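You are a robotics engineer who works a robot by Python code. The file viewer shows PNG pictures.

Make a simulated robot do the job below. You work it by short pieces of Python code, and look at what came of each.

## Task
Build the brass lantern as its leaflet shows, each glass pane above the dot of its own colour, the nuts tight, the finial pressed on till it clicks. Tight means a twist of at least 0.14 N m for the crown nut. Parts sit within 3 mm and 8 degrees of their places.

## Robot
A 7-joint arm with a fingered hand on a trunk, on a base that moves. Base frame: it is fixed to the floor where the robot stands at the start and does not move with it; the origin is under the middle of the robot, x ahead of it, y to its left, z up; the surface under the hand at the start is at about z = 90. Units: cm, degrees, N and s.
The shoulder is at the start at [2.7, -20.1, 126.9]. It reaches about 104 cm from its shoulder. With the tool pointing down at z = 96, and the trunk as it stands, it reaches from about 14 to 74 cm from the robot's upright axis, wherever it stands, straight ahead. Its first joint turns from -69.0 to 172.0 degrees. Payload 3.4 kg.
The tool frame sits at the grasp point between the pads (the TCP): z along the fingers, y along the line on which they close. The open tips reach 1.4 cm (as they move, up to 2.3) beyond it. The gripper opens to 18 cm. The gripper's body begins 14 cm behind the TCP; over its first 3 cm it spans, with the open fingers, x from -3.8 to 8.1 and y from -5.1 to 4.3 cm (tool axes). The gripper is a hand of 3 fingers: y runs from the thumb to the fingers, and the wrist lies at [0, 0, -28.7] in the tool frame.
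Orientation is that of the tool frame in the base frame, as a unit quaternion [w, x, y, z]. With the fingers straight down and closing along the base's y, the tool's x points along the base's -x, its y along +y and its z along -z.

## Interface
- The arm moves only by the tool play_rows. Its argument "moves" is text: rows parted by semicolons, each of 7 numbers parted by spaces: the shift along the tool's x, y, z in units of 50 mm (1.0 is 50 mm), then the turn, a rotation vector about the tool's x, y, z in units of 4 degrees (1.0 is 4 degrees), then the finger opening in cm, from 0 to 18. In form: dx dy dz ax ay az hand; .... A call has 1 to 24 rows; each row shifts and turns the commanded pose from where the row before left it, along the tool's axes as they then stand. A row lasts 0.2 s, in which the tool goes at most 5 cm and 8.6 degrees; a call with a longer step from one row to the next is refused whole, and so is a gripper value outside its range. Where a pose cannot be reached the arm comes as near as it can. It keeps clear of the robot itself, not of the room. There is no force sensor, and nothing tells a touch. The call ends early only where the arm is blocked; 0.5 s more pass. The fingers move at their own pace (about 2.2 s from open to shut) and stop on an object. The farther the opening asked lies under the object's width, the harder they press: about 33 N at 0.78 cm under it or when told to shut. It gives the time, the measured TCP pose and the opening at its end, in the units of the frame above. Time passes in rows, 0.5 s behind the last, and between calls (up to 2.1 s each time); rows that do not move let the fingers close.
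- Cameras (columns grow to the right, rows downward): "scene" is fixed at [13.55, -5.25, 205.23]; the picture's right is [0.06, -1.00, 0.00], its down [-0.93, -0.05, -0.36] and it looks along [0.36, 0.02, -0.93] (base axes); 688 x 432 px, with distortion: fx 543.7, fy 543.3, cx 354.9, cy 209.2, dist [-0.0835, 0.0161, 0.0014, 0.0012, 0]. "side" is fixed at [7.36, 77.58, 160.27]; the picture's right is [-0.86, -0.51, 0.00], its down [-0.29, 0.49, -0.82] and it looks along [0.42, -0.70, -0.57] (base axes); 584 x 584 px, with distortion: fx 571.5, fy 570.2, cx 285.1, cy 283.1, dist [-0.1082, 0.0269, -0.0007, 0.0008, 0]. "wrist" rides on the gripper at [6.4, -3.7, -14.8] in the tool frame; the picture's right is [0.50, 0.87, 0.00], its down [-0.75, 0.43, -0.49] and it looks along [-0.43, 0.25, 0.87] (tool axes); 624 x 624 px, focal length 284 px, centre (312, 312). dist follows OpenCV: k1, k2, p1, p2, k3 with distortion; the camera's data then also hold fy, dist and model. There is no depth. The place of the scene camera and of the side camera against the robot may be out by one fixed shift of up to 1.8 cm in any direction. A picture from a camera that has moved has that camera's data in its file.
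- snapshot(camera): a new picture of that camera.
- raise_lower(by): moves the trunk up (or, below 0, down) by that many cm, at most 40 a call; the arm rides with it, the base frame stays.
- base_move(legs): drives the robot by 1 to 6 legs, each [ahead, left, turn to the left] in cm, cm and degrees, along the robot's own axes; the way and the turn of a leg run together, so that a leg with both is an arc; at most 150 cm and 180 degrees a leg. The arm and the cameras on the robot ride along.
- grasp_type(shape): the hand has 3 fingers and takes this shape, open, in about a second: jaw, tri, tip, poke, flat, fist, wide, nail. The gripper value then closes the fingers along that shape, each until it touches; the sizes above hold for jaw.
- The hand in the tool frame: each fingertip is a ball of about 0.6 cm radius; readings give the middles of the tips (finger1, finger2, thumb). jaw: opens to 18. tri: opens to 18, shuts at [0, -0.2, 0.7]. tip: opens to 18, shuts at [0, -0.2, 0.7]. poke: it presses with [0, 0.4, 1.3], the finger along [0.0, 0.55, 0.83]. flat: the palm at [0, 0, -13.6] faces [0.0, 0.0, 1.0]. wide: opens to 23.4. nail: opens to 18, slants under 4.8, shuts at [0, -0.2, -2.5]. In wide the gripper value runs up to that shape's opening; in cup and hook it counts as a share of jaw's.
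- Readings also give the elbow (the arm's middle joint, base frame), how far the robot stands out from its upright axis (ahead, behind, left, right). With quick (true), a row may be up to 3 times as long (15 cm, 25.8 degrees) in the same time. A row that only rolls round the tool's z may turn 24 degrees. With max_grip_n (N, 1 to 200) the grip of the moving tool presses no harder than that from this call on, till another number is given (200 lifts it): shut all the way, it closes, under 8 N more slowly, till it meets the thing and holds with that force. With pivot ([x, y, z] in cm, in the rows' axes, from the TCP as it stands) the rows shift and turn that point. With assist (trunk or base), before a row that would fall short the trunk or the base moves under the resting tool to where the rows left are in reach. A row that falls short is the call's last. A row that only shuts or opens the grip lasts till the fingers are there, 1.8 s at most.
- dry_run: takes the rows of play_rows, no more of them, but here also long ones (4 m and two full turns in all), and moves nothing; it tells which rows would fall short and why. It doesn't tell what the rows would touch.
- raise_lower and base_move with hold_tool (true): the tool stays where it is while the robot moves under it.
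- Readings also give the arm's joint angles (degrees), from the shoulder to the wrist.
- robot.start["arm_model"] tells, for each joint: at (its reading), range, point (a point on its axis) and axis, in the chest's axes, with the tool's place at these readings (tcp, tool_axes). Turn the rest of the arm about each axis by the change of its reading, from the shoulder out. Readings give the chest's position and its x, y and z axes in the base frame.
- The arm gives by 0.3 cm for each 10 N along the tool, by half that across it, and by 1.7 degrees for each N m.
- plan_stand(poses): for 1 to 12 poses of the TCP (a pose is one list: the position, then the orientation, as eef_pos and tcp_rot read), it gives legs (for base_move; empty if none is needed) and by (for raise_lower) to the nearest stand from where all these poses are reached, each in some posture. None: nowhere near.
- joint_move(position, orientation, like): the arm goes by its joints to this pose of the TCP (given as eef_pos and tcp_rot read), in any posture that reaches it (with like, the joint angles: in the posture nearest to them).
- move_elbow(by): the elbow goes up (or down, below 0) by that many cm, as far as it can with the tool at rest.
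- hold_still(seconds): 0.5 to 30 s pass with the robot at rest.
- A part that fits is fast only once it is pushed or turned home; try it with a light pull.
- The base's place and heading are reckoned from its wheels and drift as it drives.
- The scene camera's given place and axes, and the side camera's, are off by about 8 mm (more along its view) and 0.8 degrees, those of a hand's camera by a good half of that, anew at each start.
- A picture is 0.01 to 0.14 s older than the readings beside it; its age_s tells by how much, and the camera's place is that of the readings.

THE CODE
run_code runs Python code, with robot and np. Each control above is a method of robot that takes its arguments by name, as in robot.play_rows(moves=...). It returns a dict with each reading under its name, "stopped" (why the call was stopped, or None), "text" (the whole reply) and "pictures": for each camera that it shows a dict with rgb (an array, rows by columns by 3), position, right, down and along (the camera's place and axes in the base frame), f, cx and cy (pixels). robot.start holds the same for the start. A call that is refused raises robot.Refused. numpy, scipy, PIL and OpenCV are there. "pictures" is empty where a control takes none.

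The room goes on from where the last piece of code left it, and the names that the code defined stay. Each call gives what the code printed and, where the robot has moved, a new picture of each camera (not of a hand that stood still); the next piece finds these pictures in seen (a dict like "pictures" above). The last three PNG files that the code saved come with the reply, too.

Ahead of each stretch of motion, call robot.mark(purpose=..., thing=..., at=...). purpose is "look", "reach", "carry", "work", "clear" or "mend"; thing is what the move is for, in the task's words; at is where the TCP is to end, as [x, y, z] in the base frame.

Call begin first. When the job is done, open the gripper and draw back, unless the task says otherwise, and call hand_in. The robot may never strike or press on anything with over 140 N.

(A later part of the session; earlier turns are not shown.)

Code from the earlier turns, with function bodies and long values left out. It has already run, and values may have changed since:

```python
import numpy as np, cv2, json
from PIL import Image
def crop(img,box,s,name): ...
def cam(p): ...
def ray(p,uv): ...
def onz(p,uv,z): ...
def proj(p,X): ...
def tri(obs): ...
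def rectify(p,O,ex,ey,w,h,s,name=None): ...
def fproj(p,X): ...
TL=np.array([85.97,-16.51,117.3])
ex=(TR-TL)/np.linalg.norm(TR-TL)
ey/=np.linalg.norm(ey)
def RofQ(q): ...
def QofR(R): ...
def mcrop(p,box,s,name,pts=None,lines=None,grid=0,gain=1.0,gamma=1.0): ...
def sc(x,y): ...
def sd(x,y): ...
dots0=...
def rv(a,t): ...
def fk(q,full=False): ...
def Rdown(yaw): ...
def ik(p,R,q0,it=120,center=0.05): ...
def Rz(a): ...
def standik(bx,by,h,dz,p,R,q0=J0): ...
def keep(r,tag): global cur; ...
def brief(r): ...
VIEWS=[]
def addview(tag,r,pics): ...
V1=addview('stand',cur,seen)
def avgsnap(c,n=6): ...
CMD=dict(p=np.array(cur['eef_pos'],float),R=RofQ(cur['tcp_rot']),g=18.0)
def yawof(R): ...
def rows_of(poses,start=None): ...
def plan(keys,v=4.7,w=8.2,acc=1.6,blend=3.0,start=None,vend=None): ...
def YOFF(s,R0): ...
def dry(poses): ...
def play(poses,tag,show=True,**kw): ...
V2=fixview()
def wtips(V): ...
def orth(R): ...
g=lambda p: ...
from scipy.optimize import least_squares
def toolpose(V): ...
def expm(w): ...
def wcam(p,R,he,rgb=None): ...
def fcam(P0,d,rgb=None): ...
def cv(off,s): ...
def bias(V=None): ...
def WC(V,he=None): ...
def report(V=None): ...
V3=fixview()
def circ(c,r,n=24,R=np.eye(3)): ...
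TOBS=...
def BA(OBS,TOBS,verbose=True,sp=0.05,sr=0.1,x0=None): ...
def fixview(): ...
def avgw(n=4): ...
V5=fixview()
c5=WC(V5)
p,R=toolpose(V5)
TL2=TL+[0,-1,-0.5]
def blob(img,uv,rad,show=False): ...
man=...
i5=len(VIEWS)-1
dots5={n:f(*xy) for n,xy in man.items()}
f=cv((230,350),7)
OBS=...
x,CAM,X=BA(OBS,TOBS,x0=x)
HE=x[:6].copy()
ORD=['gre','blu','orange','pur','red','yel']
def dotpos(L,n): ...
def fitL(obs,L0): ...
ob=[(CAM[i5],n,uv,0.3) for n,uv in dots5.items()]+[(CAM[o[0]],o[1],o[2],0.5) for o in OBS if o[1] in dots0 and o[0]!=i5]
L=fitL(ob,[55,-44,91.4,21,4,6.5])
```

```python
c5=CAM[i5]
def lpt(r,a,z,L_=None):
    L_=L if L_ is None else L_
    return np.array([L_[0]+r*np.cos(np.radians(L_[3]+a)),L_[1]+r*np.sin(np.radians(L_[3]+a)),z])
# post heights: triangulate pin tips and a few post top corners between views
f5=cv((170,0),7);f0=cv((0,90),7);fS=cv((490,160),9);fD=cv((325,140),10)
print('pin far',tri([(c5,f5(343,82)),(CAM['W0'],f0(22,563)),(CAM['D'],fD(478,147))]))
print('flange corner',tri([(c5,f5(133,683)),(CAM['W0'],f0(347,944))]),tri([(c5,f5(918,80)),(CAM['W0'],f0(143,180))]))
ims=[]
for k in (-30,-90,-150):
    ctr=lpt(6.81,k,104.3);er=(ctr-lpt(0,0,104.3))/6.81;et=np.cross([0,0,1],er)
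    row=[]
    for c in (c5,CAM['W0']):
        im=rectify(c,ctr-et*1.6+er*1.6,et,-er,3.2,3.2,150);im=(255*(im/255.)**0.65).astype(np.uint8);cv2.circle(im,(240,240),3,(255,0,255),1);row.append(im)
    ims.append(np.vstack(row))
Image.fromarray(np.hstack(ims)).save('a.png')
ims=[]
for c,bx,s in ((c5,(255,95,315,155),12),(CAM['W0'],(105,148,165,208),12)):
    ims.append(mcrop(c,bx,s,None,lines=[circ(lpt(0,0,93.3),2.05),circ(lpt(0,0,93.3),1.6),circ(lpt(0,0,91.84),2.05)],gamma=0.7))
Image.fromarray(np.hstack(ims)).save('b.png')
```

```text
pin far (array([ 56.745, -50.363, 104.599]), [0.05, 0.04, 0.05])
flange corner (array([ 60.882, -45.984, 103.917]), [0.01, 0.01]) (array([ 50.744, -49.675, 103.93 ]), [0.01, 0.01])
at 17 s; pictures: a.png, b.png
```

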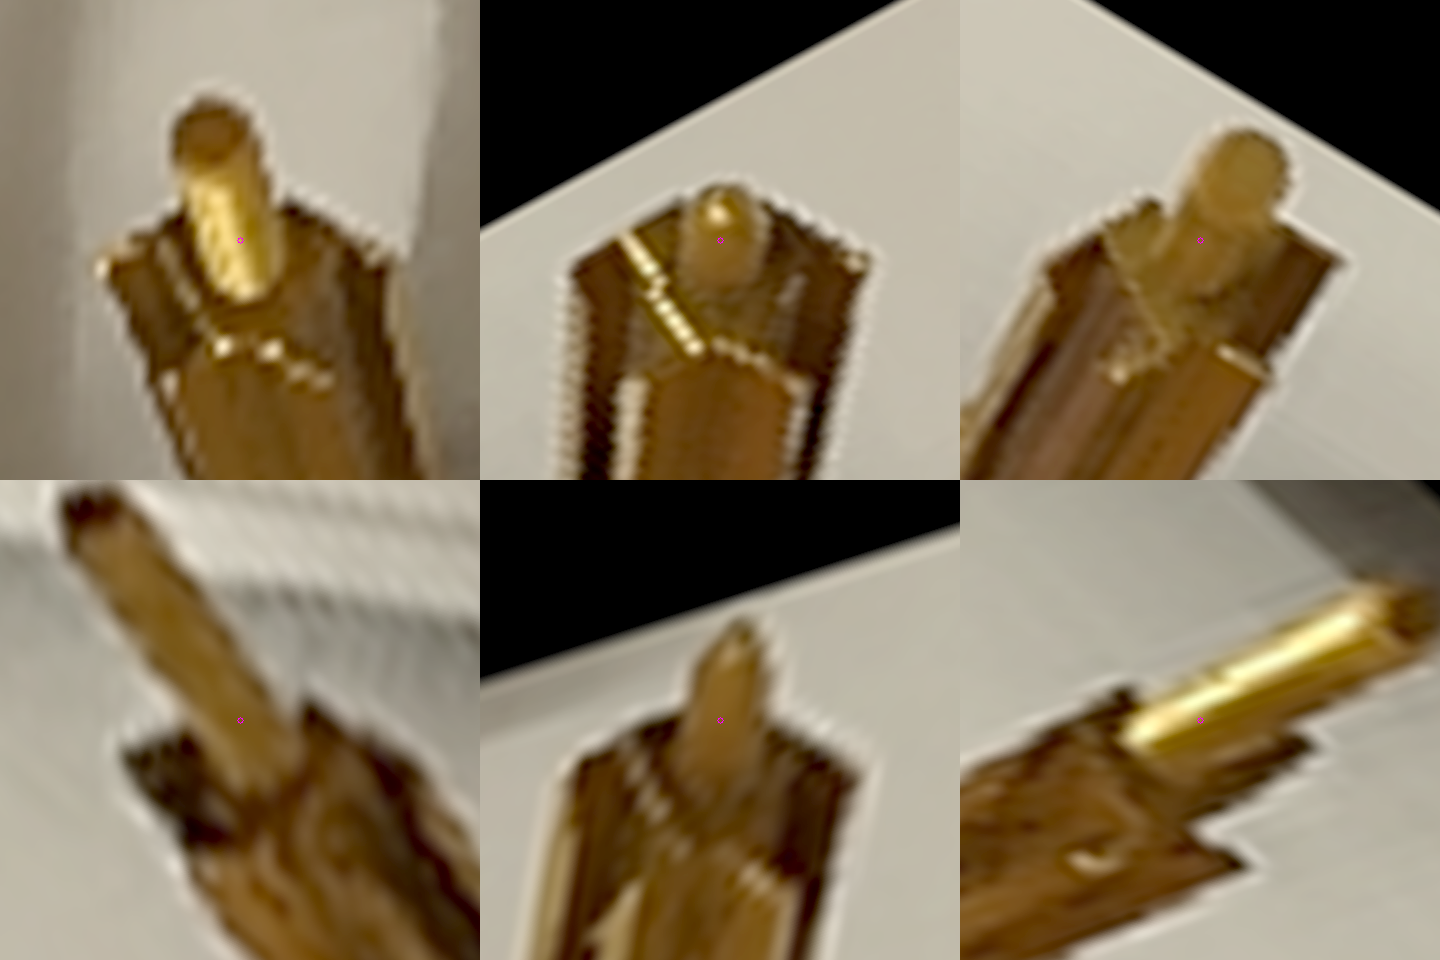

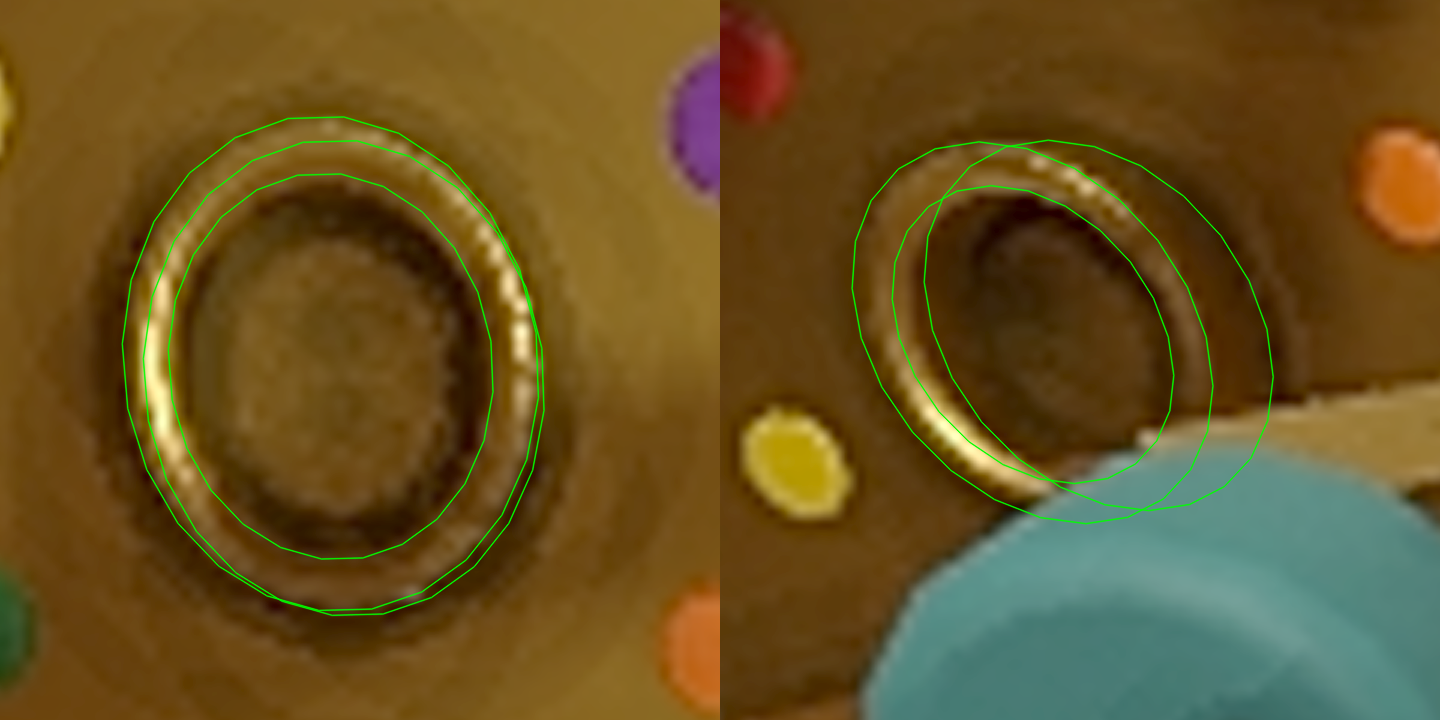

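```python
def TC(rgb=None): return wcam(np.zeros(3),np.eye(3),HE,rgb)   # wrist camera in the tool frame
def fitcirc(c,uvs,z,r=None):
    P=np.array([onz(c,uv,z)[:2] for uv in uvs])
    s=least_squares(lambda x:np.hypot(*(P-x[:2]).T)-(r or x[2]),np.r_[P.mean(0),1.0]);return s.x
fb=cv((235,220),8)
top=fitcirc(TC(),[fb(*a) for a in [(368,735),(583,924),(801,735),(583,545),(432,870),(740,865),(735,595)]],-2.0)
bot=fitcirc(TC(),[fb(*a) for a in [(600,148),(740,280),(462,280),(700,188),(500,188)]],8.0)
print(top,bot)
b,Rb=bias();print(b)
Rt=Rdown(139.9)
off=Rt@np.array([bot[0],bot[1],0])
tgt=np.array([L[0],L[1],102.3])-off
print(tgt)
ps=plan([(np.r_[tgt[:2],117]+b,Rb@Rt,0.0),(tgt+b,Rb@Rt,0.0,3.0)],blend=3.0)
for p in ps: print(p[0].round(2))
V6=play(ps,'candle over cup');report()
```

```text
[-0.255 -0.079  1.522] [-0.134 -0.072  1.508]
[ 0.451 -0.314 -0.335]
[ 54.225 -43.897 102.3  ]
[ 53.17 -34.13 116.97]
[ 53.54 -36.61 116.89]
[ 54.11 -40.4  116.78]
[ 54.6  -43.7  116.19]
[ 54.68 -44.21 113.53]
[ 54.68 -44.21 110.76]
[ 54.68 -44.21 107.99]
[ 54.68 -44.21 105.22]
[ 54.68 -44.21 102.92]
[ 54.68 -44.21 101.96]
candle over cup t 19.3 pos [54.21, -44.01, 102.13] err [-0.467  0.201  0.165] rot err [0.02 0.06 0.16] gap 3.1 j [79.5, 91.2, -85.3, 65.0, -87.3, 84.6, 25.3] chest [3.22, 17.95, 134.91]
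 cam-derived [ 54.28 -43.95 102.27] cmd-meas [ 0.4  -0.26 -0.31] rot [-0.15 -0.01 -0.12] yaw 140.02 eef-cam [-0.07 -0.06 -0.14] tips [[1.45, 0.81, 0.64], [-1.49, 0.86, 0.59], [0.04, -1.96, 0.6]]
at 19 s; pictures: scene, wrist, side
```

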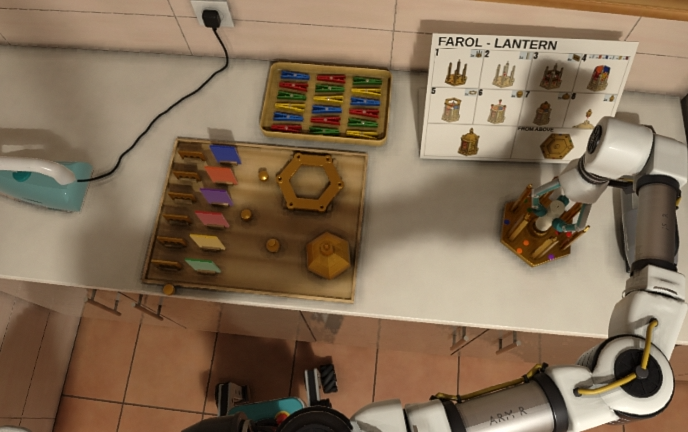

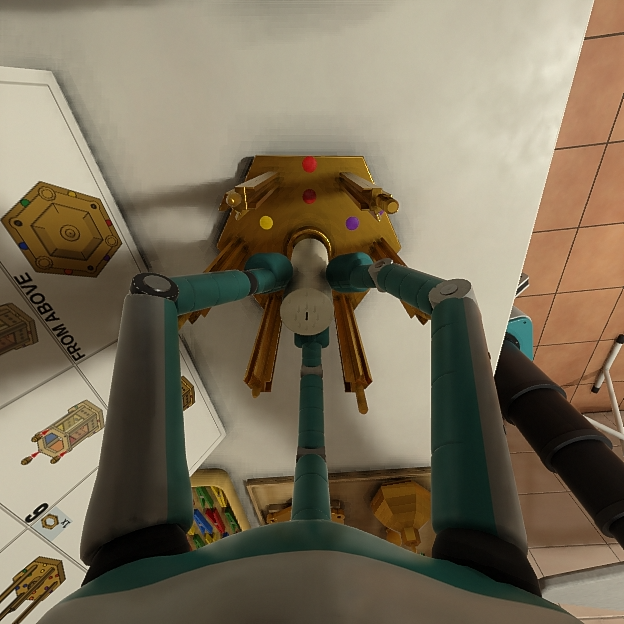

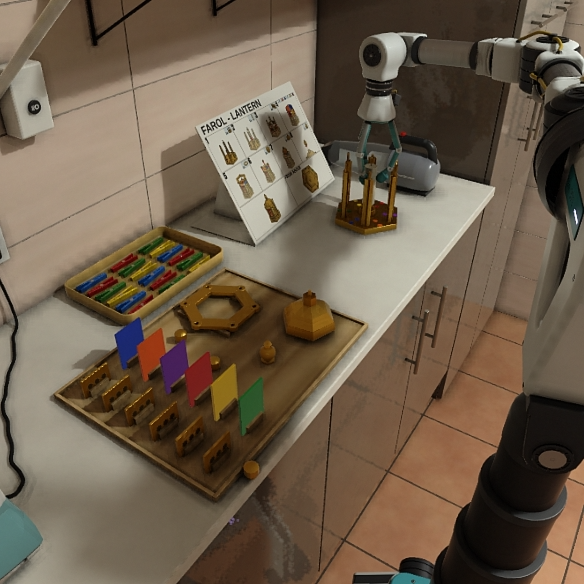

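```python
V6=fixview();c6=WC(V6);i6=len(VIEWS)-1
p,R=toolpose(V6)
alld=[a+b for a in ORD for b in ('_i','_o')]
cb=p+R@[bot[0],bot[1],8.0];print('candle bottom',cb,L[:3])
mcrop(c6,(215,145,410,275),8,'a.png',pts=[dotpos(L,n) for n in alld]+[lpt(6.81,a,z) for a in range(30,390,60) for z in (103.9,)],lines=[circ(lpt(0,0,93.1),2.0),circ(cb,1.5)],grid=10,gamma=0.7)
mcrop(c6,(230,300,390,425),9,'b.png',pts=[lpt(6.81,a,z) for a in range(30,390,60) for z in (103.9,104.6,106.03)],grid=10,gamma=0.6)
ims=[]
for k in (-90,-150):
    ctr=lpt(6.81,k,103.9);er=(ctr-lpt(0,0,103.9))/6.81;et=np.cross([0,0,1],er)
    im=rectify(c6,ctr+et*1.5+er*1.5,-et,-er,3.0,3.0,250);im=(255*(im/255.)**0.65).astype(np.uint8);cv2.circle(im,(375,375),3,(255,0,255),1);ims.append(im)
Image.fromarray(np.hstack(ims)).save('c.png')
```

```text
candle bottom [ 54.404 -43.833  94.274] [ 54.367 -43.84   91.84 ]
at 19 s; pictures: a.png, b.png, c.png
```

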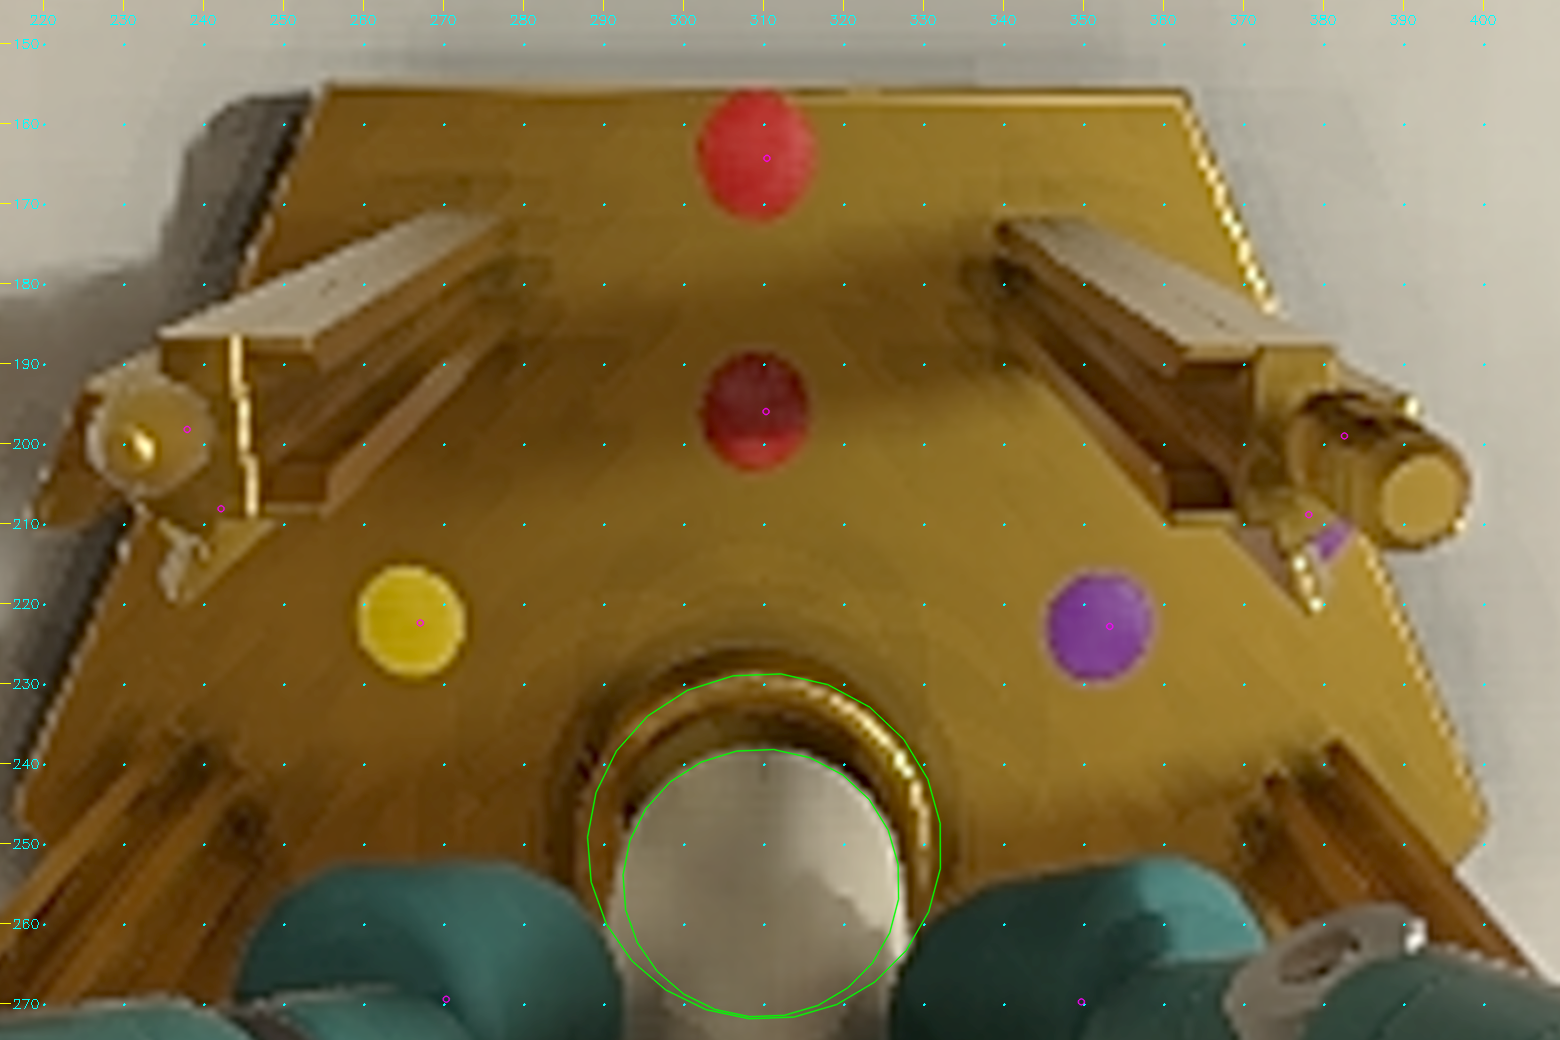

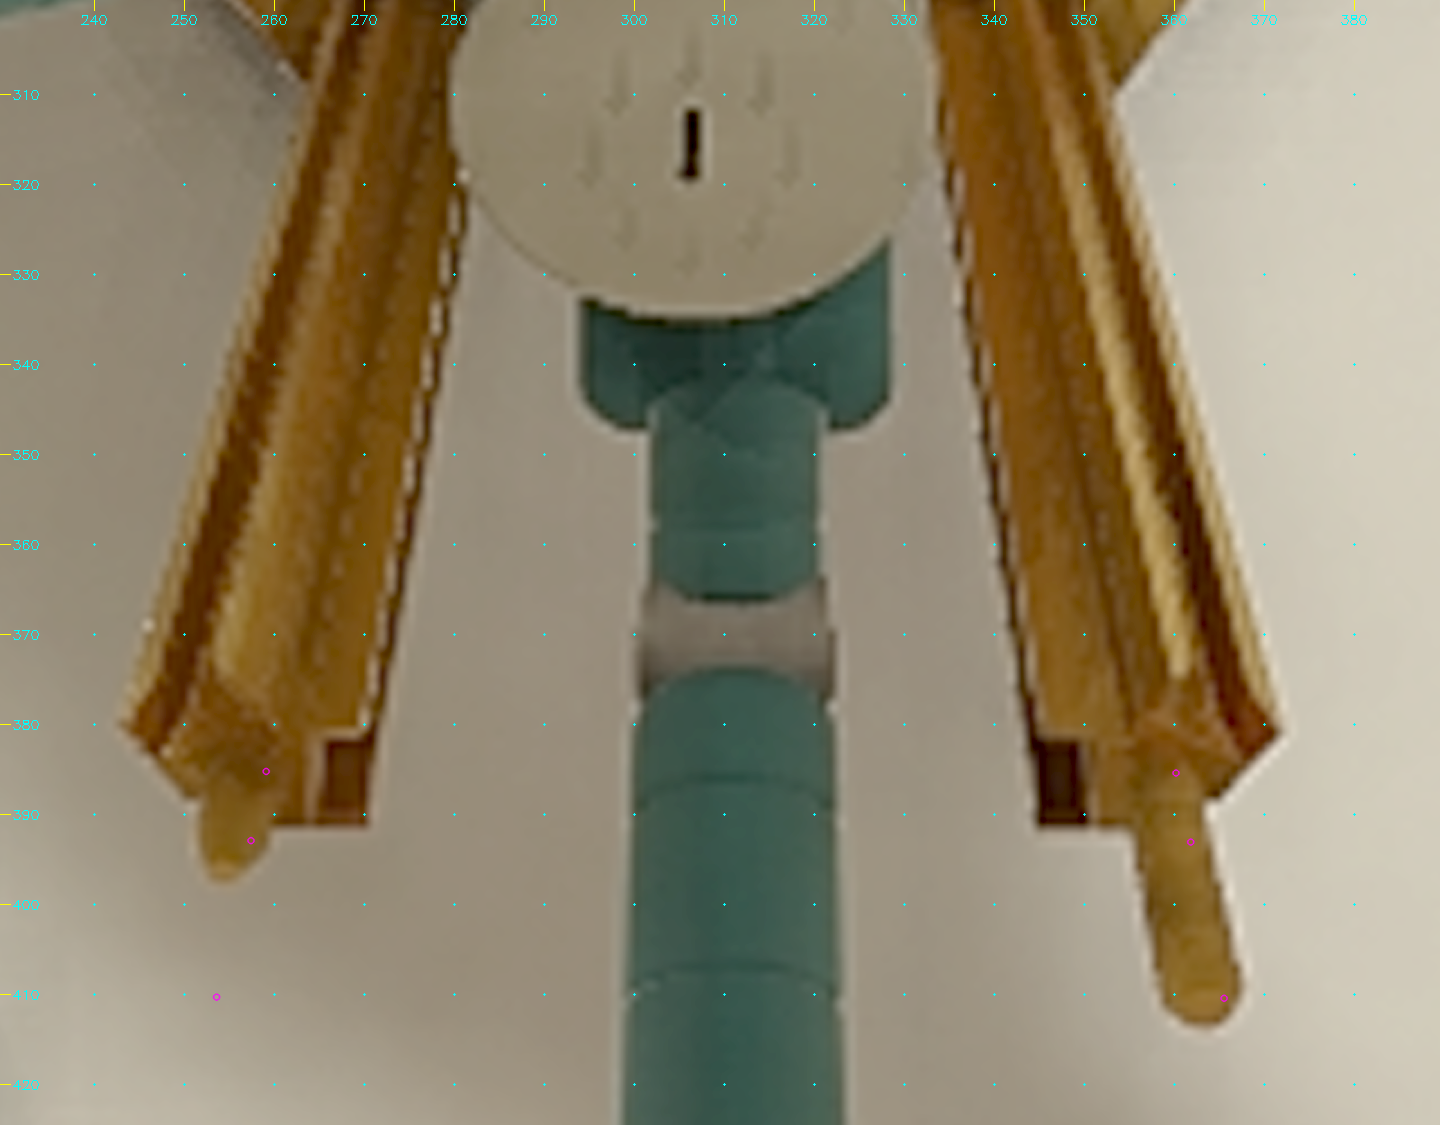

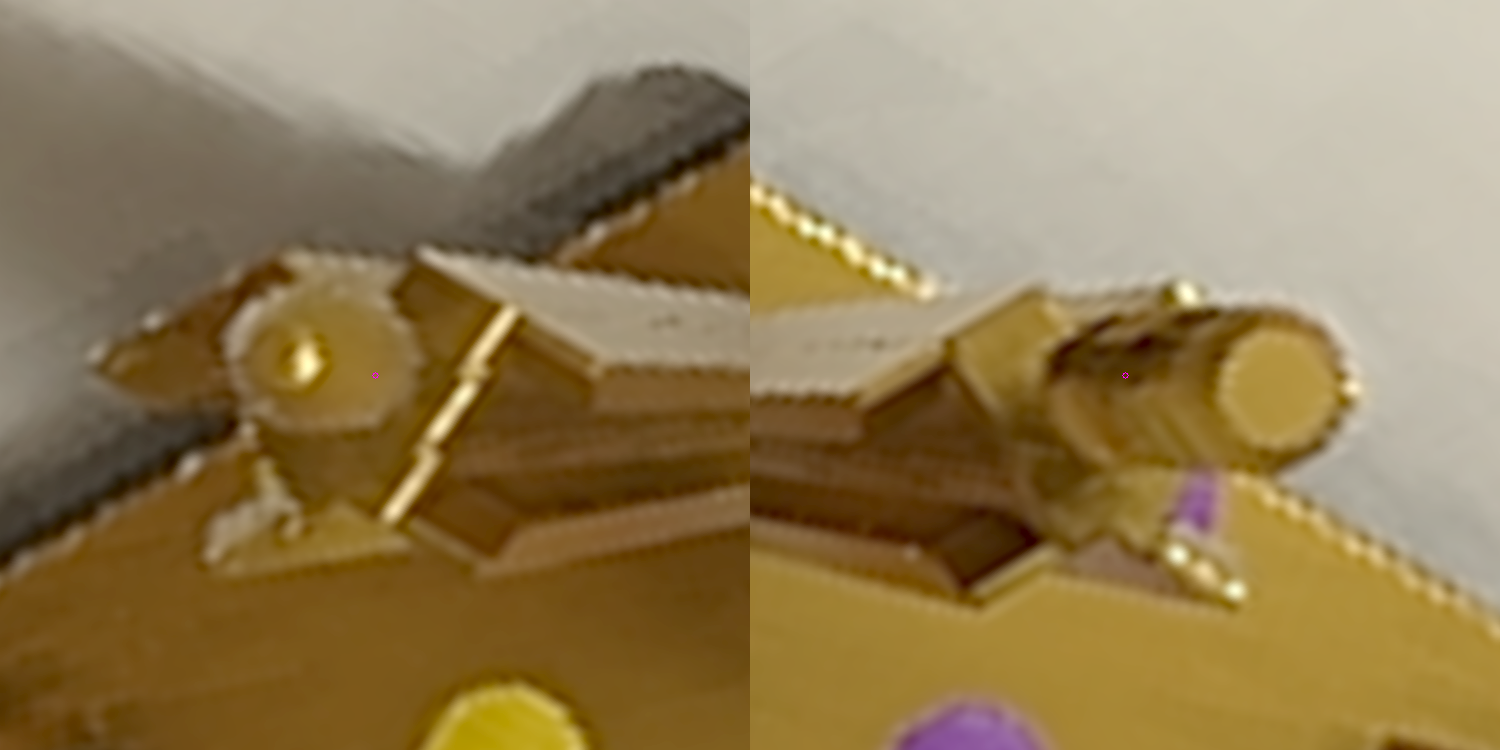

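```python
robot.mark(purpose='work',thing='candle',at=[54.35,-43.95,99.7])
P0=CMD['p']+[0.08,0,0];Rc=CMD['R']
ps=[(P0-[0,0,d],Rc,0.0) for d in (0.4,0.9,1.4,1.85,2.25,2.55,2.7)]
V7=play(ps,'candle in');report()
```

```text
candle in t 21.2 pos [54.39, -43.96, 99.46] err [-0.367  0.251  0.195] rot err [0.02 0.06 0.16] gap 3.09 j [76.8, 90.4, -87.0, 64.2, -85.4, 80.6, 24.9] chest [3.21, 17.98, 134.91]
 cam-derived [ 54.41 -43.95  99.65] cmd-meas [ 0.35 -0.26 -0.39] rot [-0.14  0.01 -0.17] yaw 140.07 eef-cam [-0.02 -0.01 -0.19] tips [[1.45, 0.81, 0.64], [-1.49, 0.86, 0.59], [0.04, -1.96, 0.6]]
at 21 s; pictures: scene, wrist, side
```

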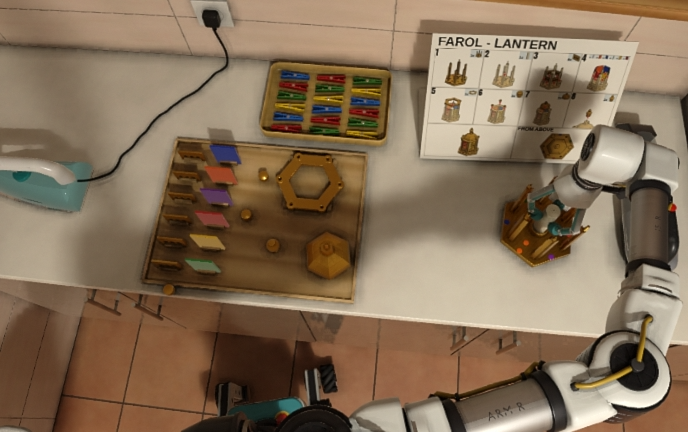

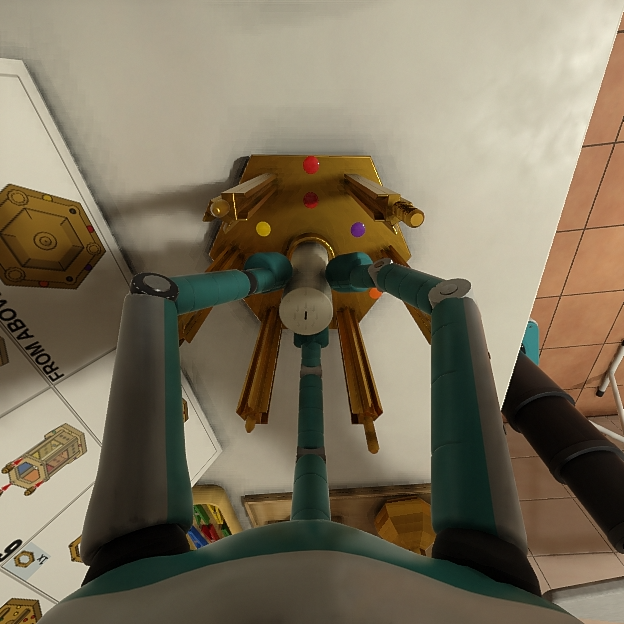

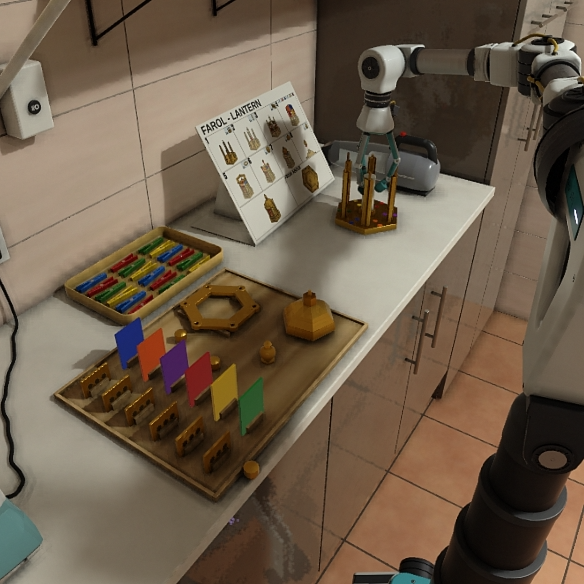

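```python
V7=fixview();i7=len(VIEWS)-1
P0=CMD['p'].copy()
V8=play([(P0-[0,0,0.2],Rc,0.0),(P0-[0,0,0.4],Rc,0.0)],'candle press');report()
V8['wrist']['rgb']=avgw();i8=len(VIEWS)-1
ims=[mcrop(WC(V),(195,145,435,345),3.4,None,pts=[dotpos(L,n) for n in alld],gamma=0.7) for V in (V7,V8)]
Image.fromarray(np.hstack(ims)).save('a.png')
for V in (V6,V7,V8):
    c=WC(V);print([ (blob(c['rgb'],fproj(c,dotpos(L,n))[0],7.5)[0]).round(2) for n in ('red_o','pur_i','yel_i')], blob(c['rgb'],(306,315),3)[0].round(2))
```

```text
candle press t 22.0 pos [54.37, -43.93, 99.45] err [-0.387  0.281  0.585] rot err [ 0.12 -0.15  0.15] gap 3.13 j [76.6, 90.4, -87.1, 64.1, -85.2, 80.3, 24.9] chest [3.19, 18.09, 134.86]
 cam-derived [ 54.32 -43.94  99.47] cmd-meas [ 0.44 -0.27 -0.6 ] rot [ 0.01  0.08 -0.13] yaw 140.03 eef-cam [ 0.05  0.01 -0.02] tips [[1.45, 0.81, 0.64], [-1.49, 0.86, 0.59], [0.04, -1.96, 0.6]]
[array([308.85, 163.96]), array([351.92, 222.88]), array([265.62, 222.27])] [306.49 315.03]
[array([310.26, 164.6 ]), array([357.51, 229.34]), array([262.68, 228.42])] [305.51 314.25]
[array([310.05, 163.76]), array([357.54, 228.75]), array([262.29, 228.01])] [305.54 315.89]
at 22 s; pictures: scene, wrist, side, a.png
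```

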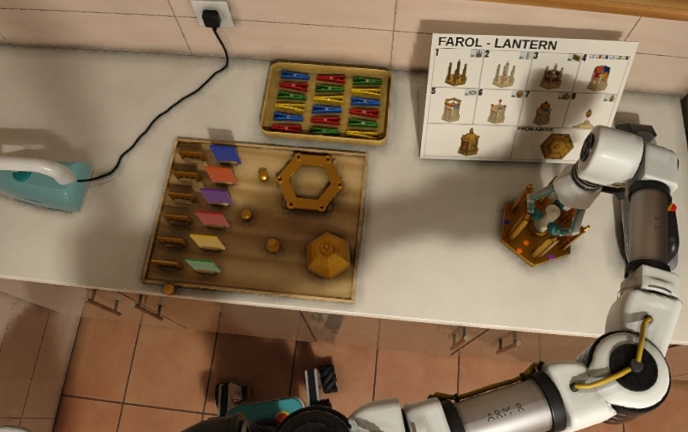

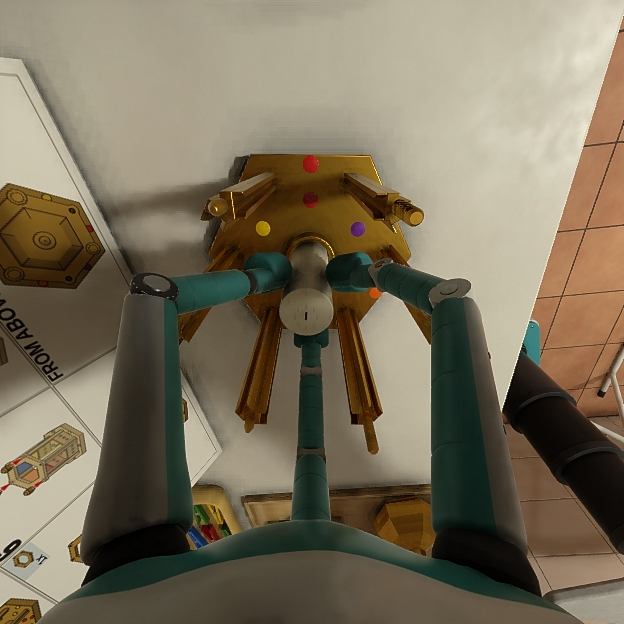

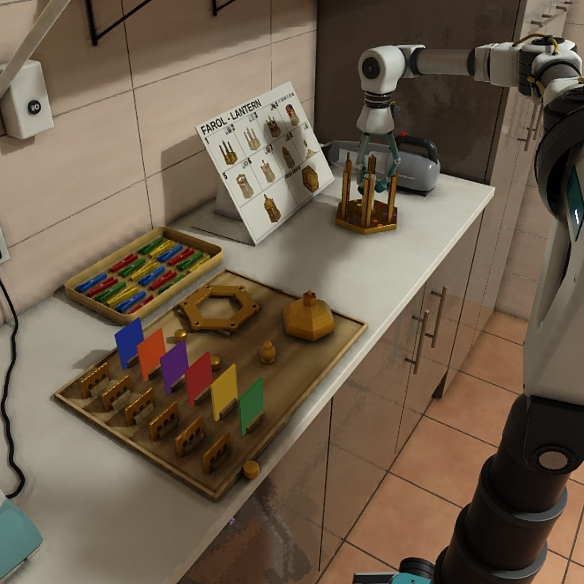

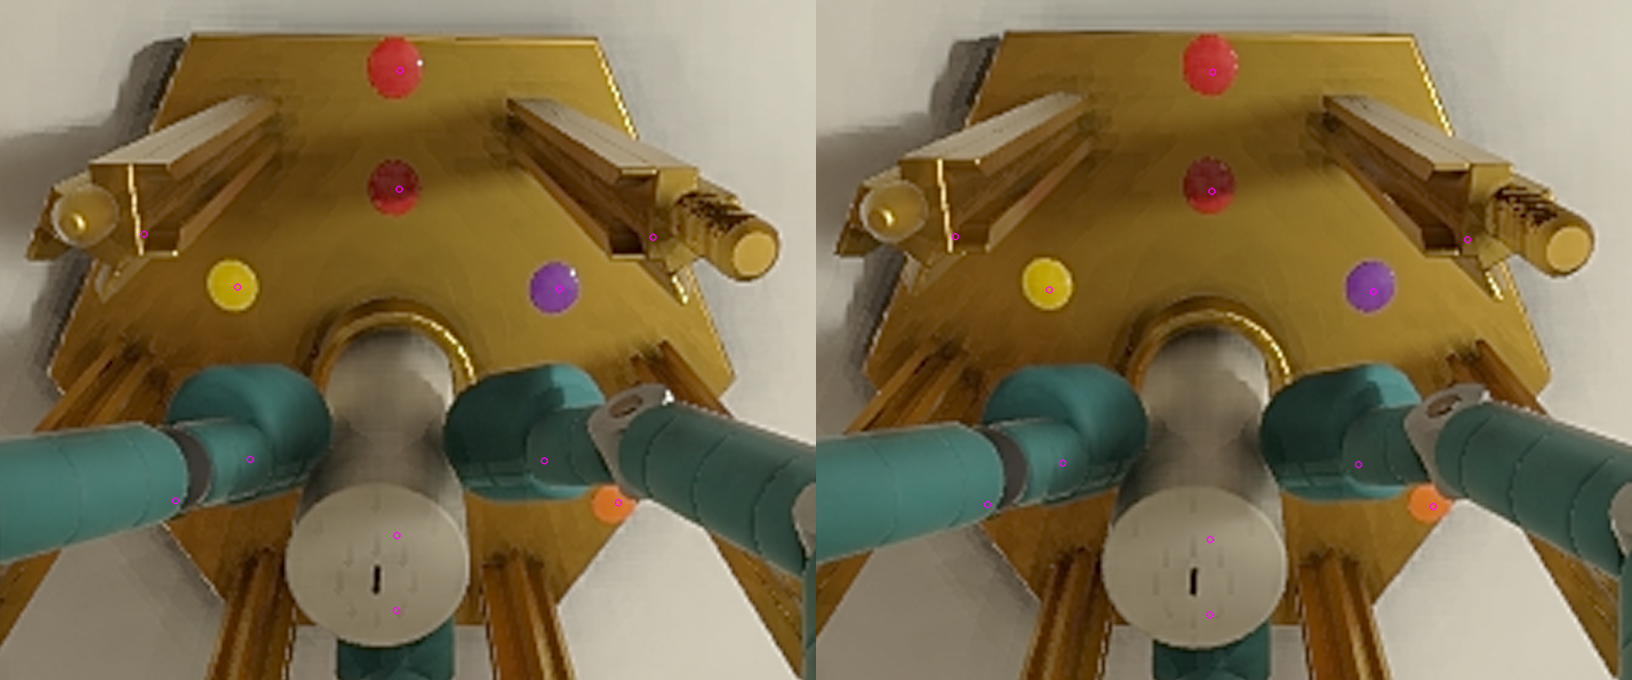

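```python
def onplane(c,uv,n,d):
    C,v=ray(c,uv);return C+v*(d-C@n)/(v@n)
e1=np.array([np.cos(np.radians(30)),np.sin(np.radians(30)),0]);n1=np.array([e1[1],-e1[0],0])
for g,k,d in ((18,(517.5,276),(488,219)),(6.92,(490,281),(416.5,247)),(5.09,(473,284),(401.7,253.5)),(3.08,(450,288),(379.5,264))):
    A=onplane(TC(),k,n1,0.85);B=onplane(TC(),d,n1,0.72)
    print(g,'knuckle r,z',round(A@e1,2),round(A[2],2),'distal r,z',round(B@e1,2),round(B[2],2),'l2',round(np.hypot((A-B)@e1,(A-B)[2]),2))
ims=[mcrop(V['wrist'],(320,200,560,330),3.3,None,grid=20,gamma=0.7) for V in (V1,V2,V3,V5)]
Image.fromarray(np.vstack([np.hstack(ims[:2]),np.hstack(ims[2:])])).save('a.png')
mcrop(V7['wrist'],(195,150,435,260),6.5,'b.png',grid=10,gamma=0.7)
mcrop(V7['wrist'],(225,385,395,465),9,'c.png',grid=10,gamma=0.6)
```

```text
18 knuckle r,z 7.48 -8.14 distal r,z 9.14 -3.39 l2 5.03
6.92 knuckle r,z 6.87 -7.8 distal r,z 6.22 -2.58 l2 5.26
5.09 knuckle r,z 6.46 -7.56 distal r,z 5.5 -2.46 l2 5.19
3.08 knuckle r,z 5.87 -7.21 distal r,z 4.35 -2.36 l2 5.08
at 22 s; pictures: a.png, b.png, c.png
```

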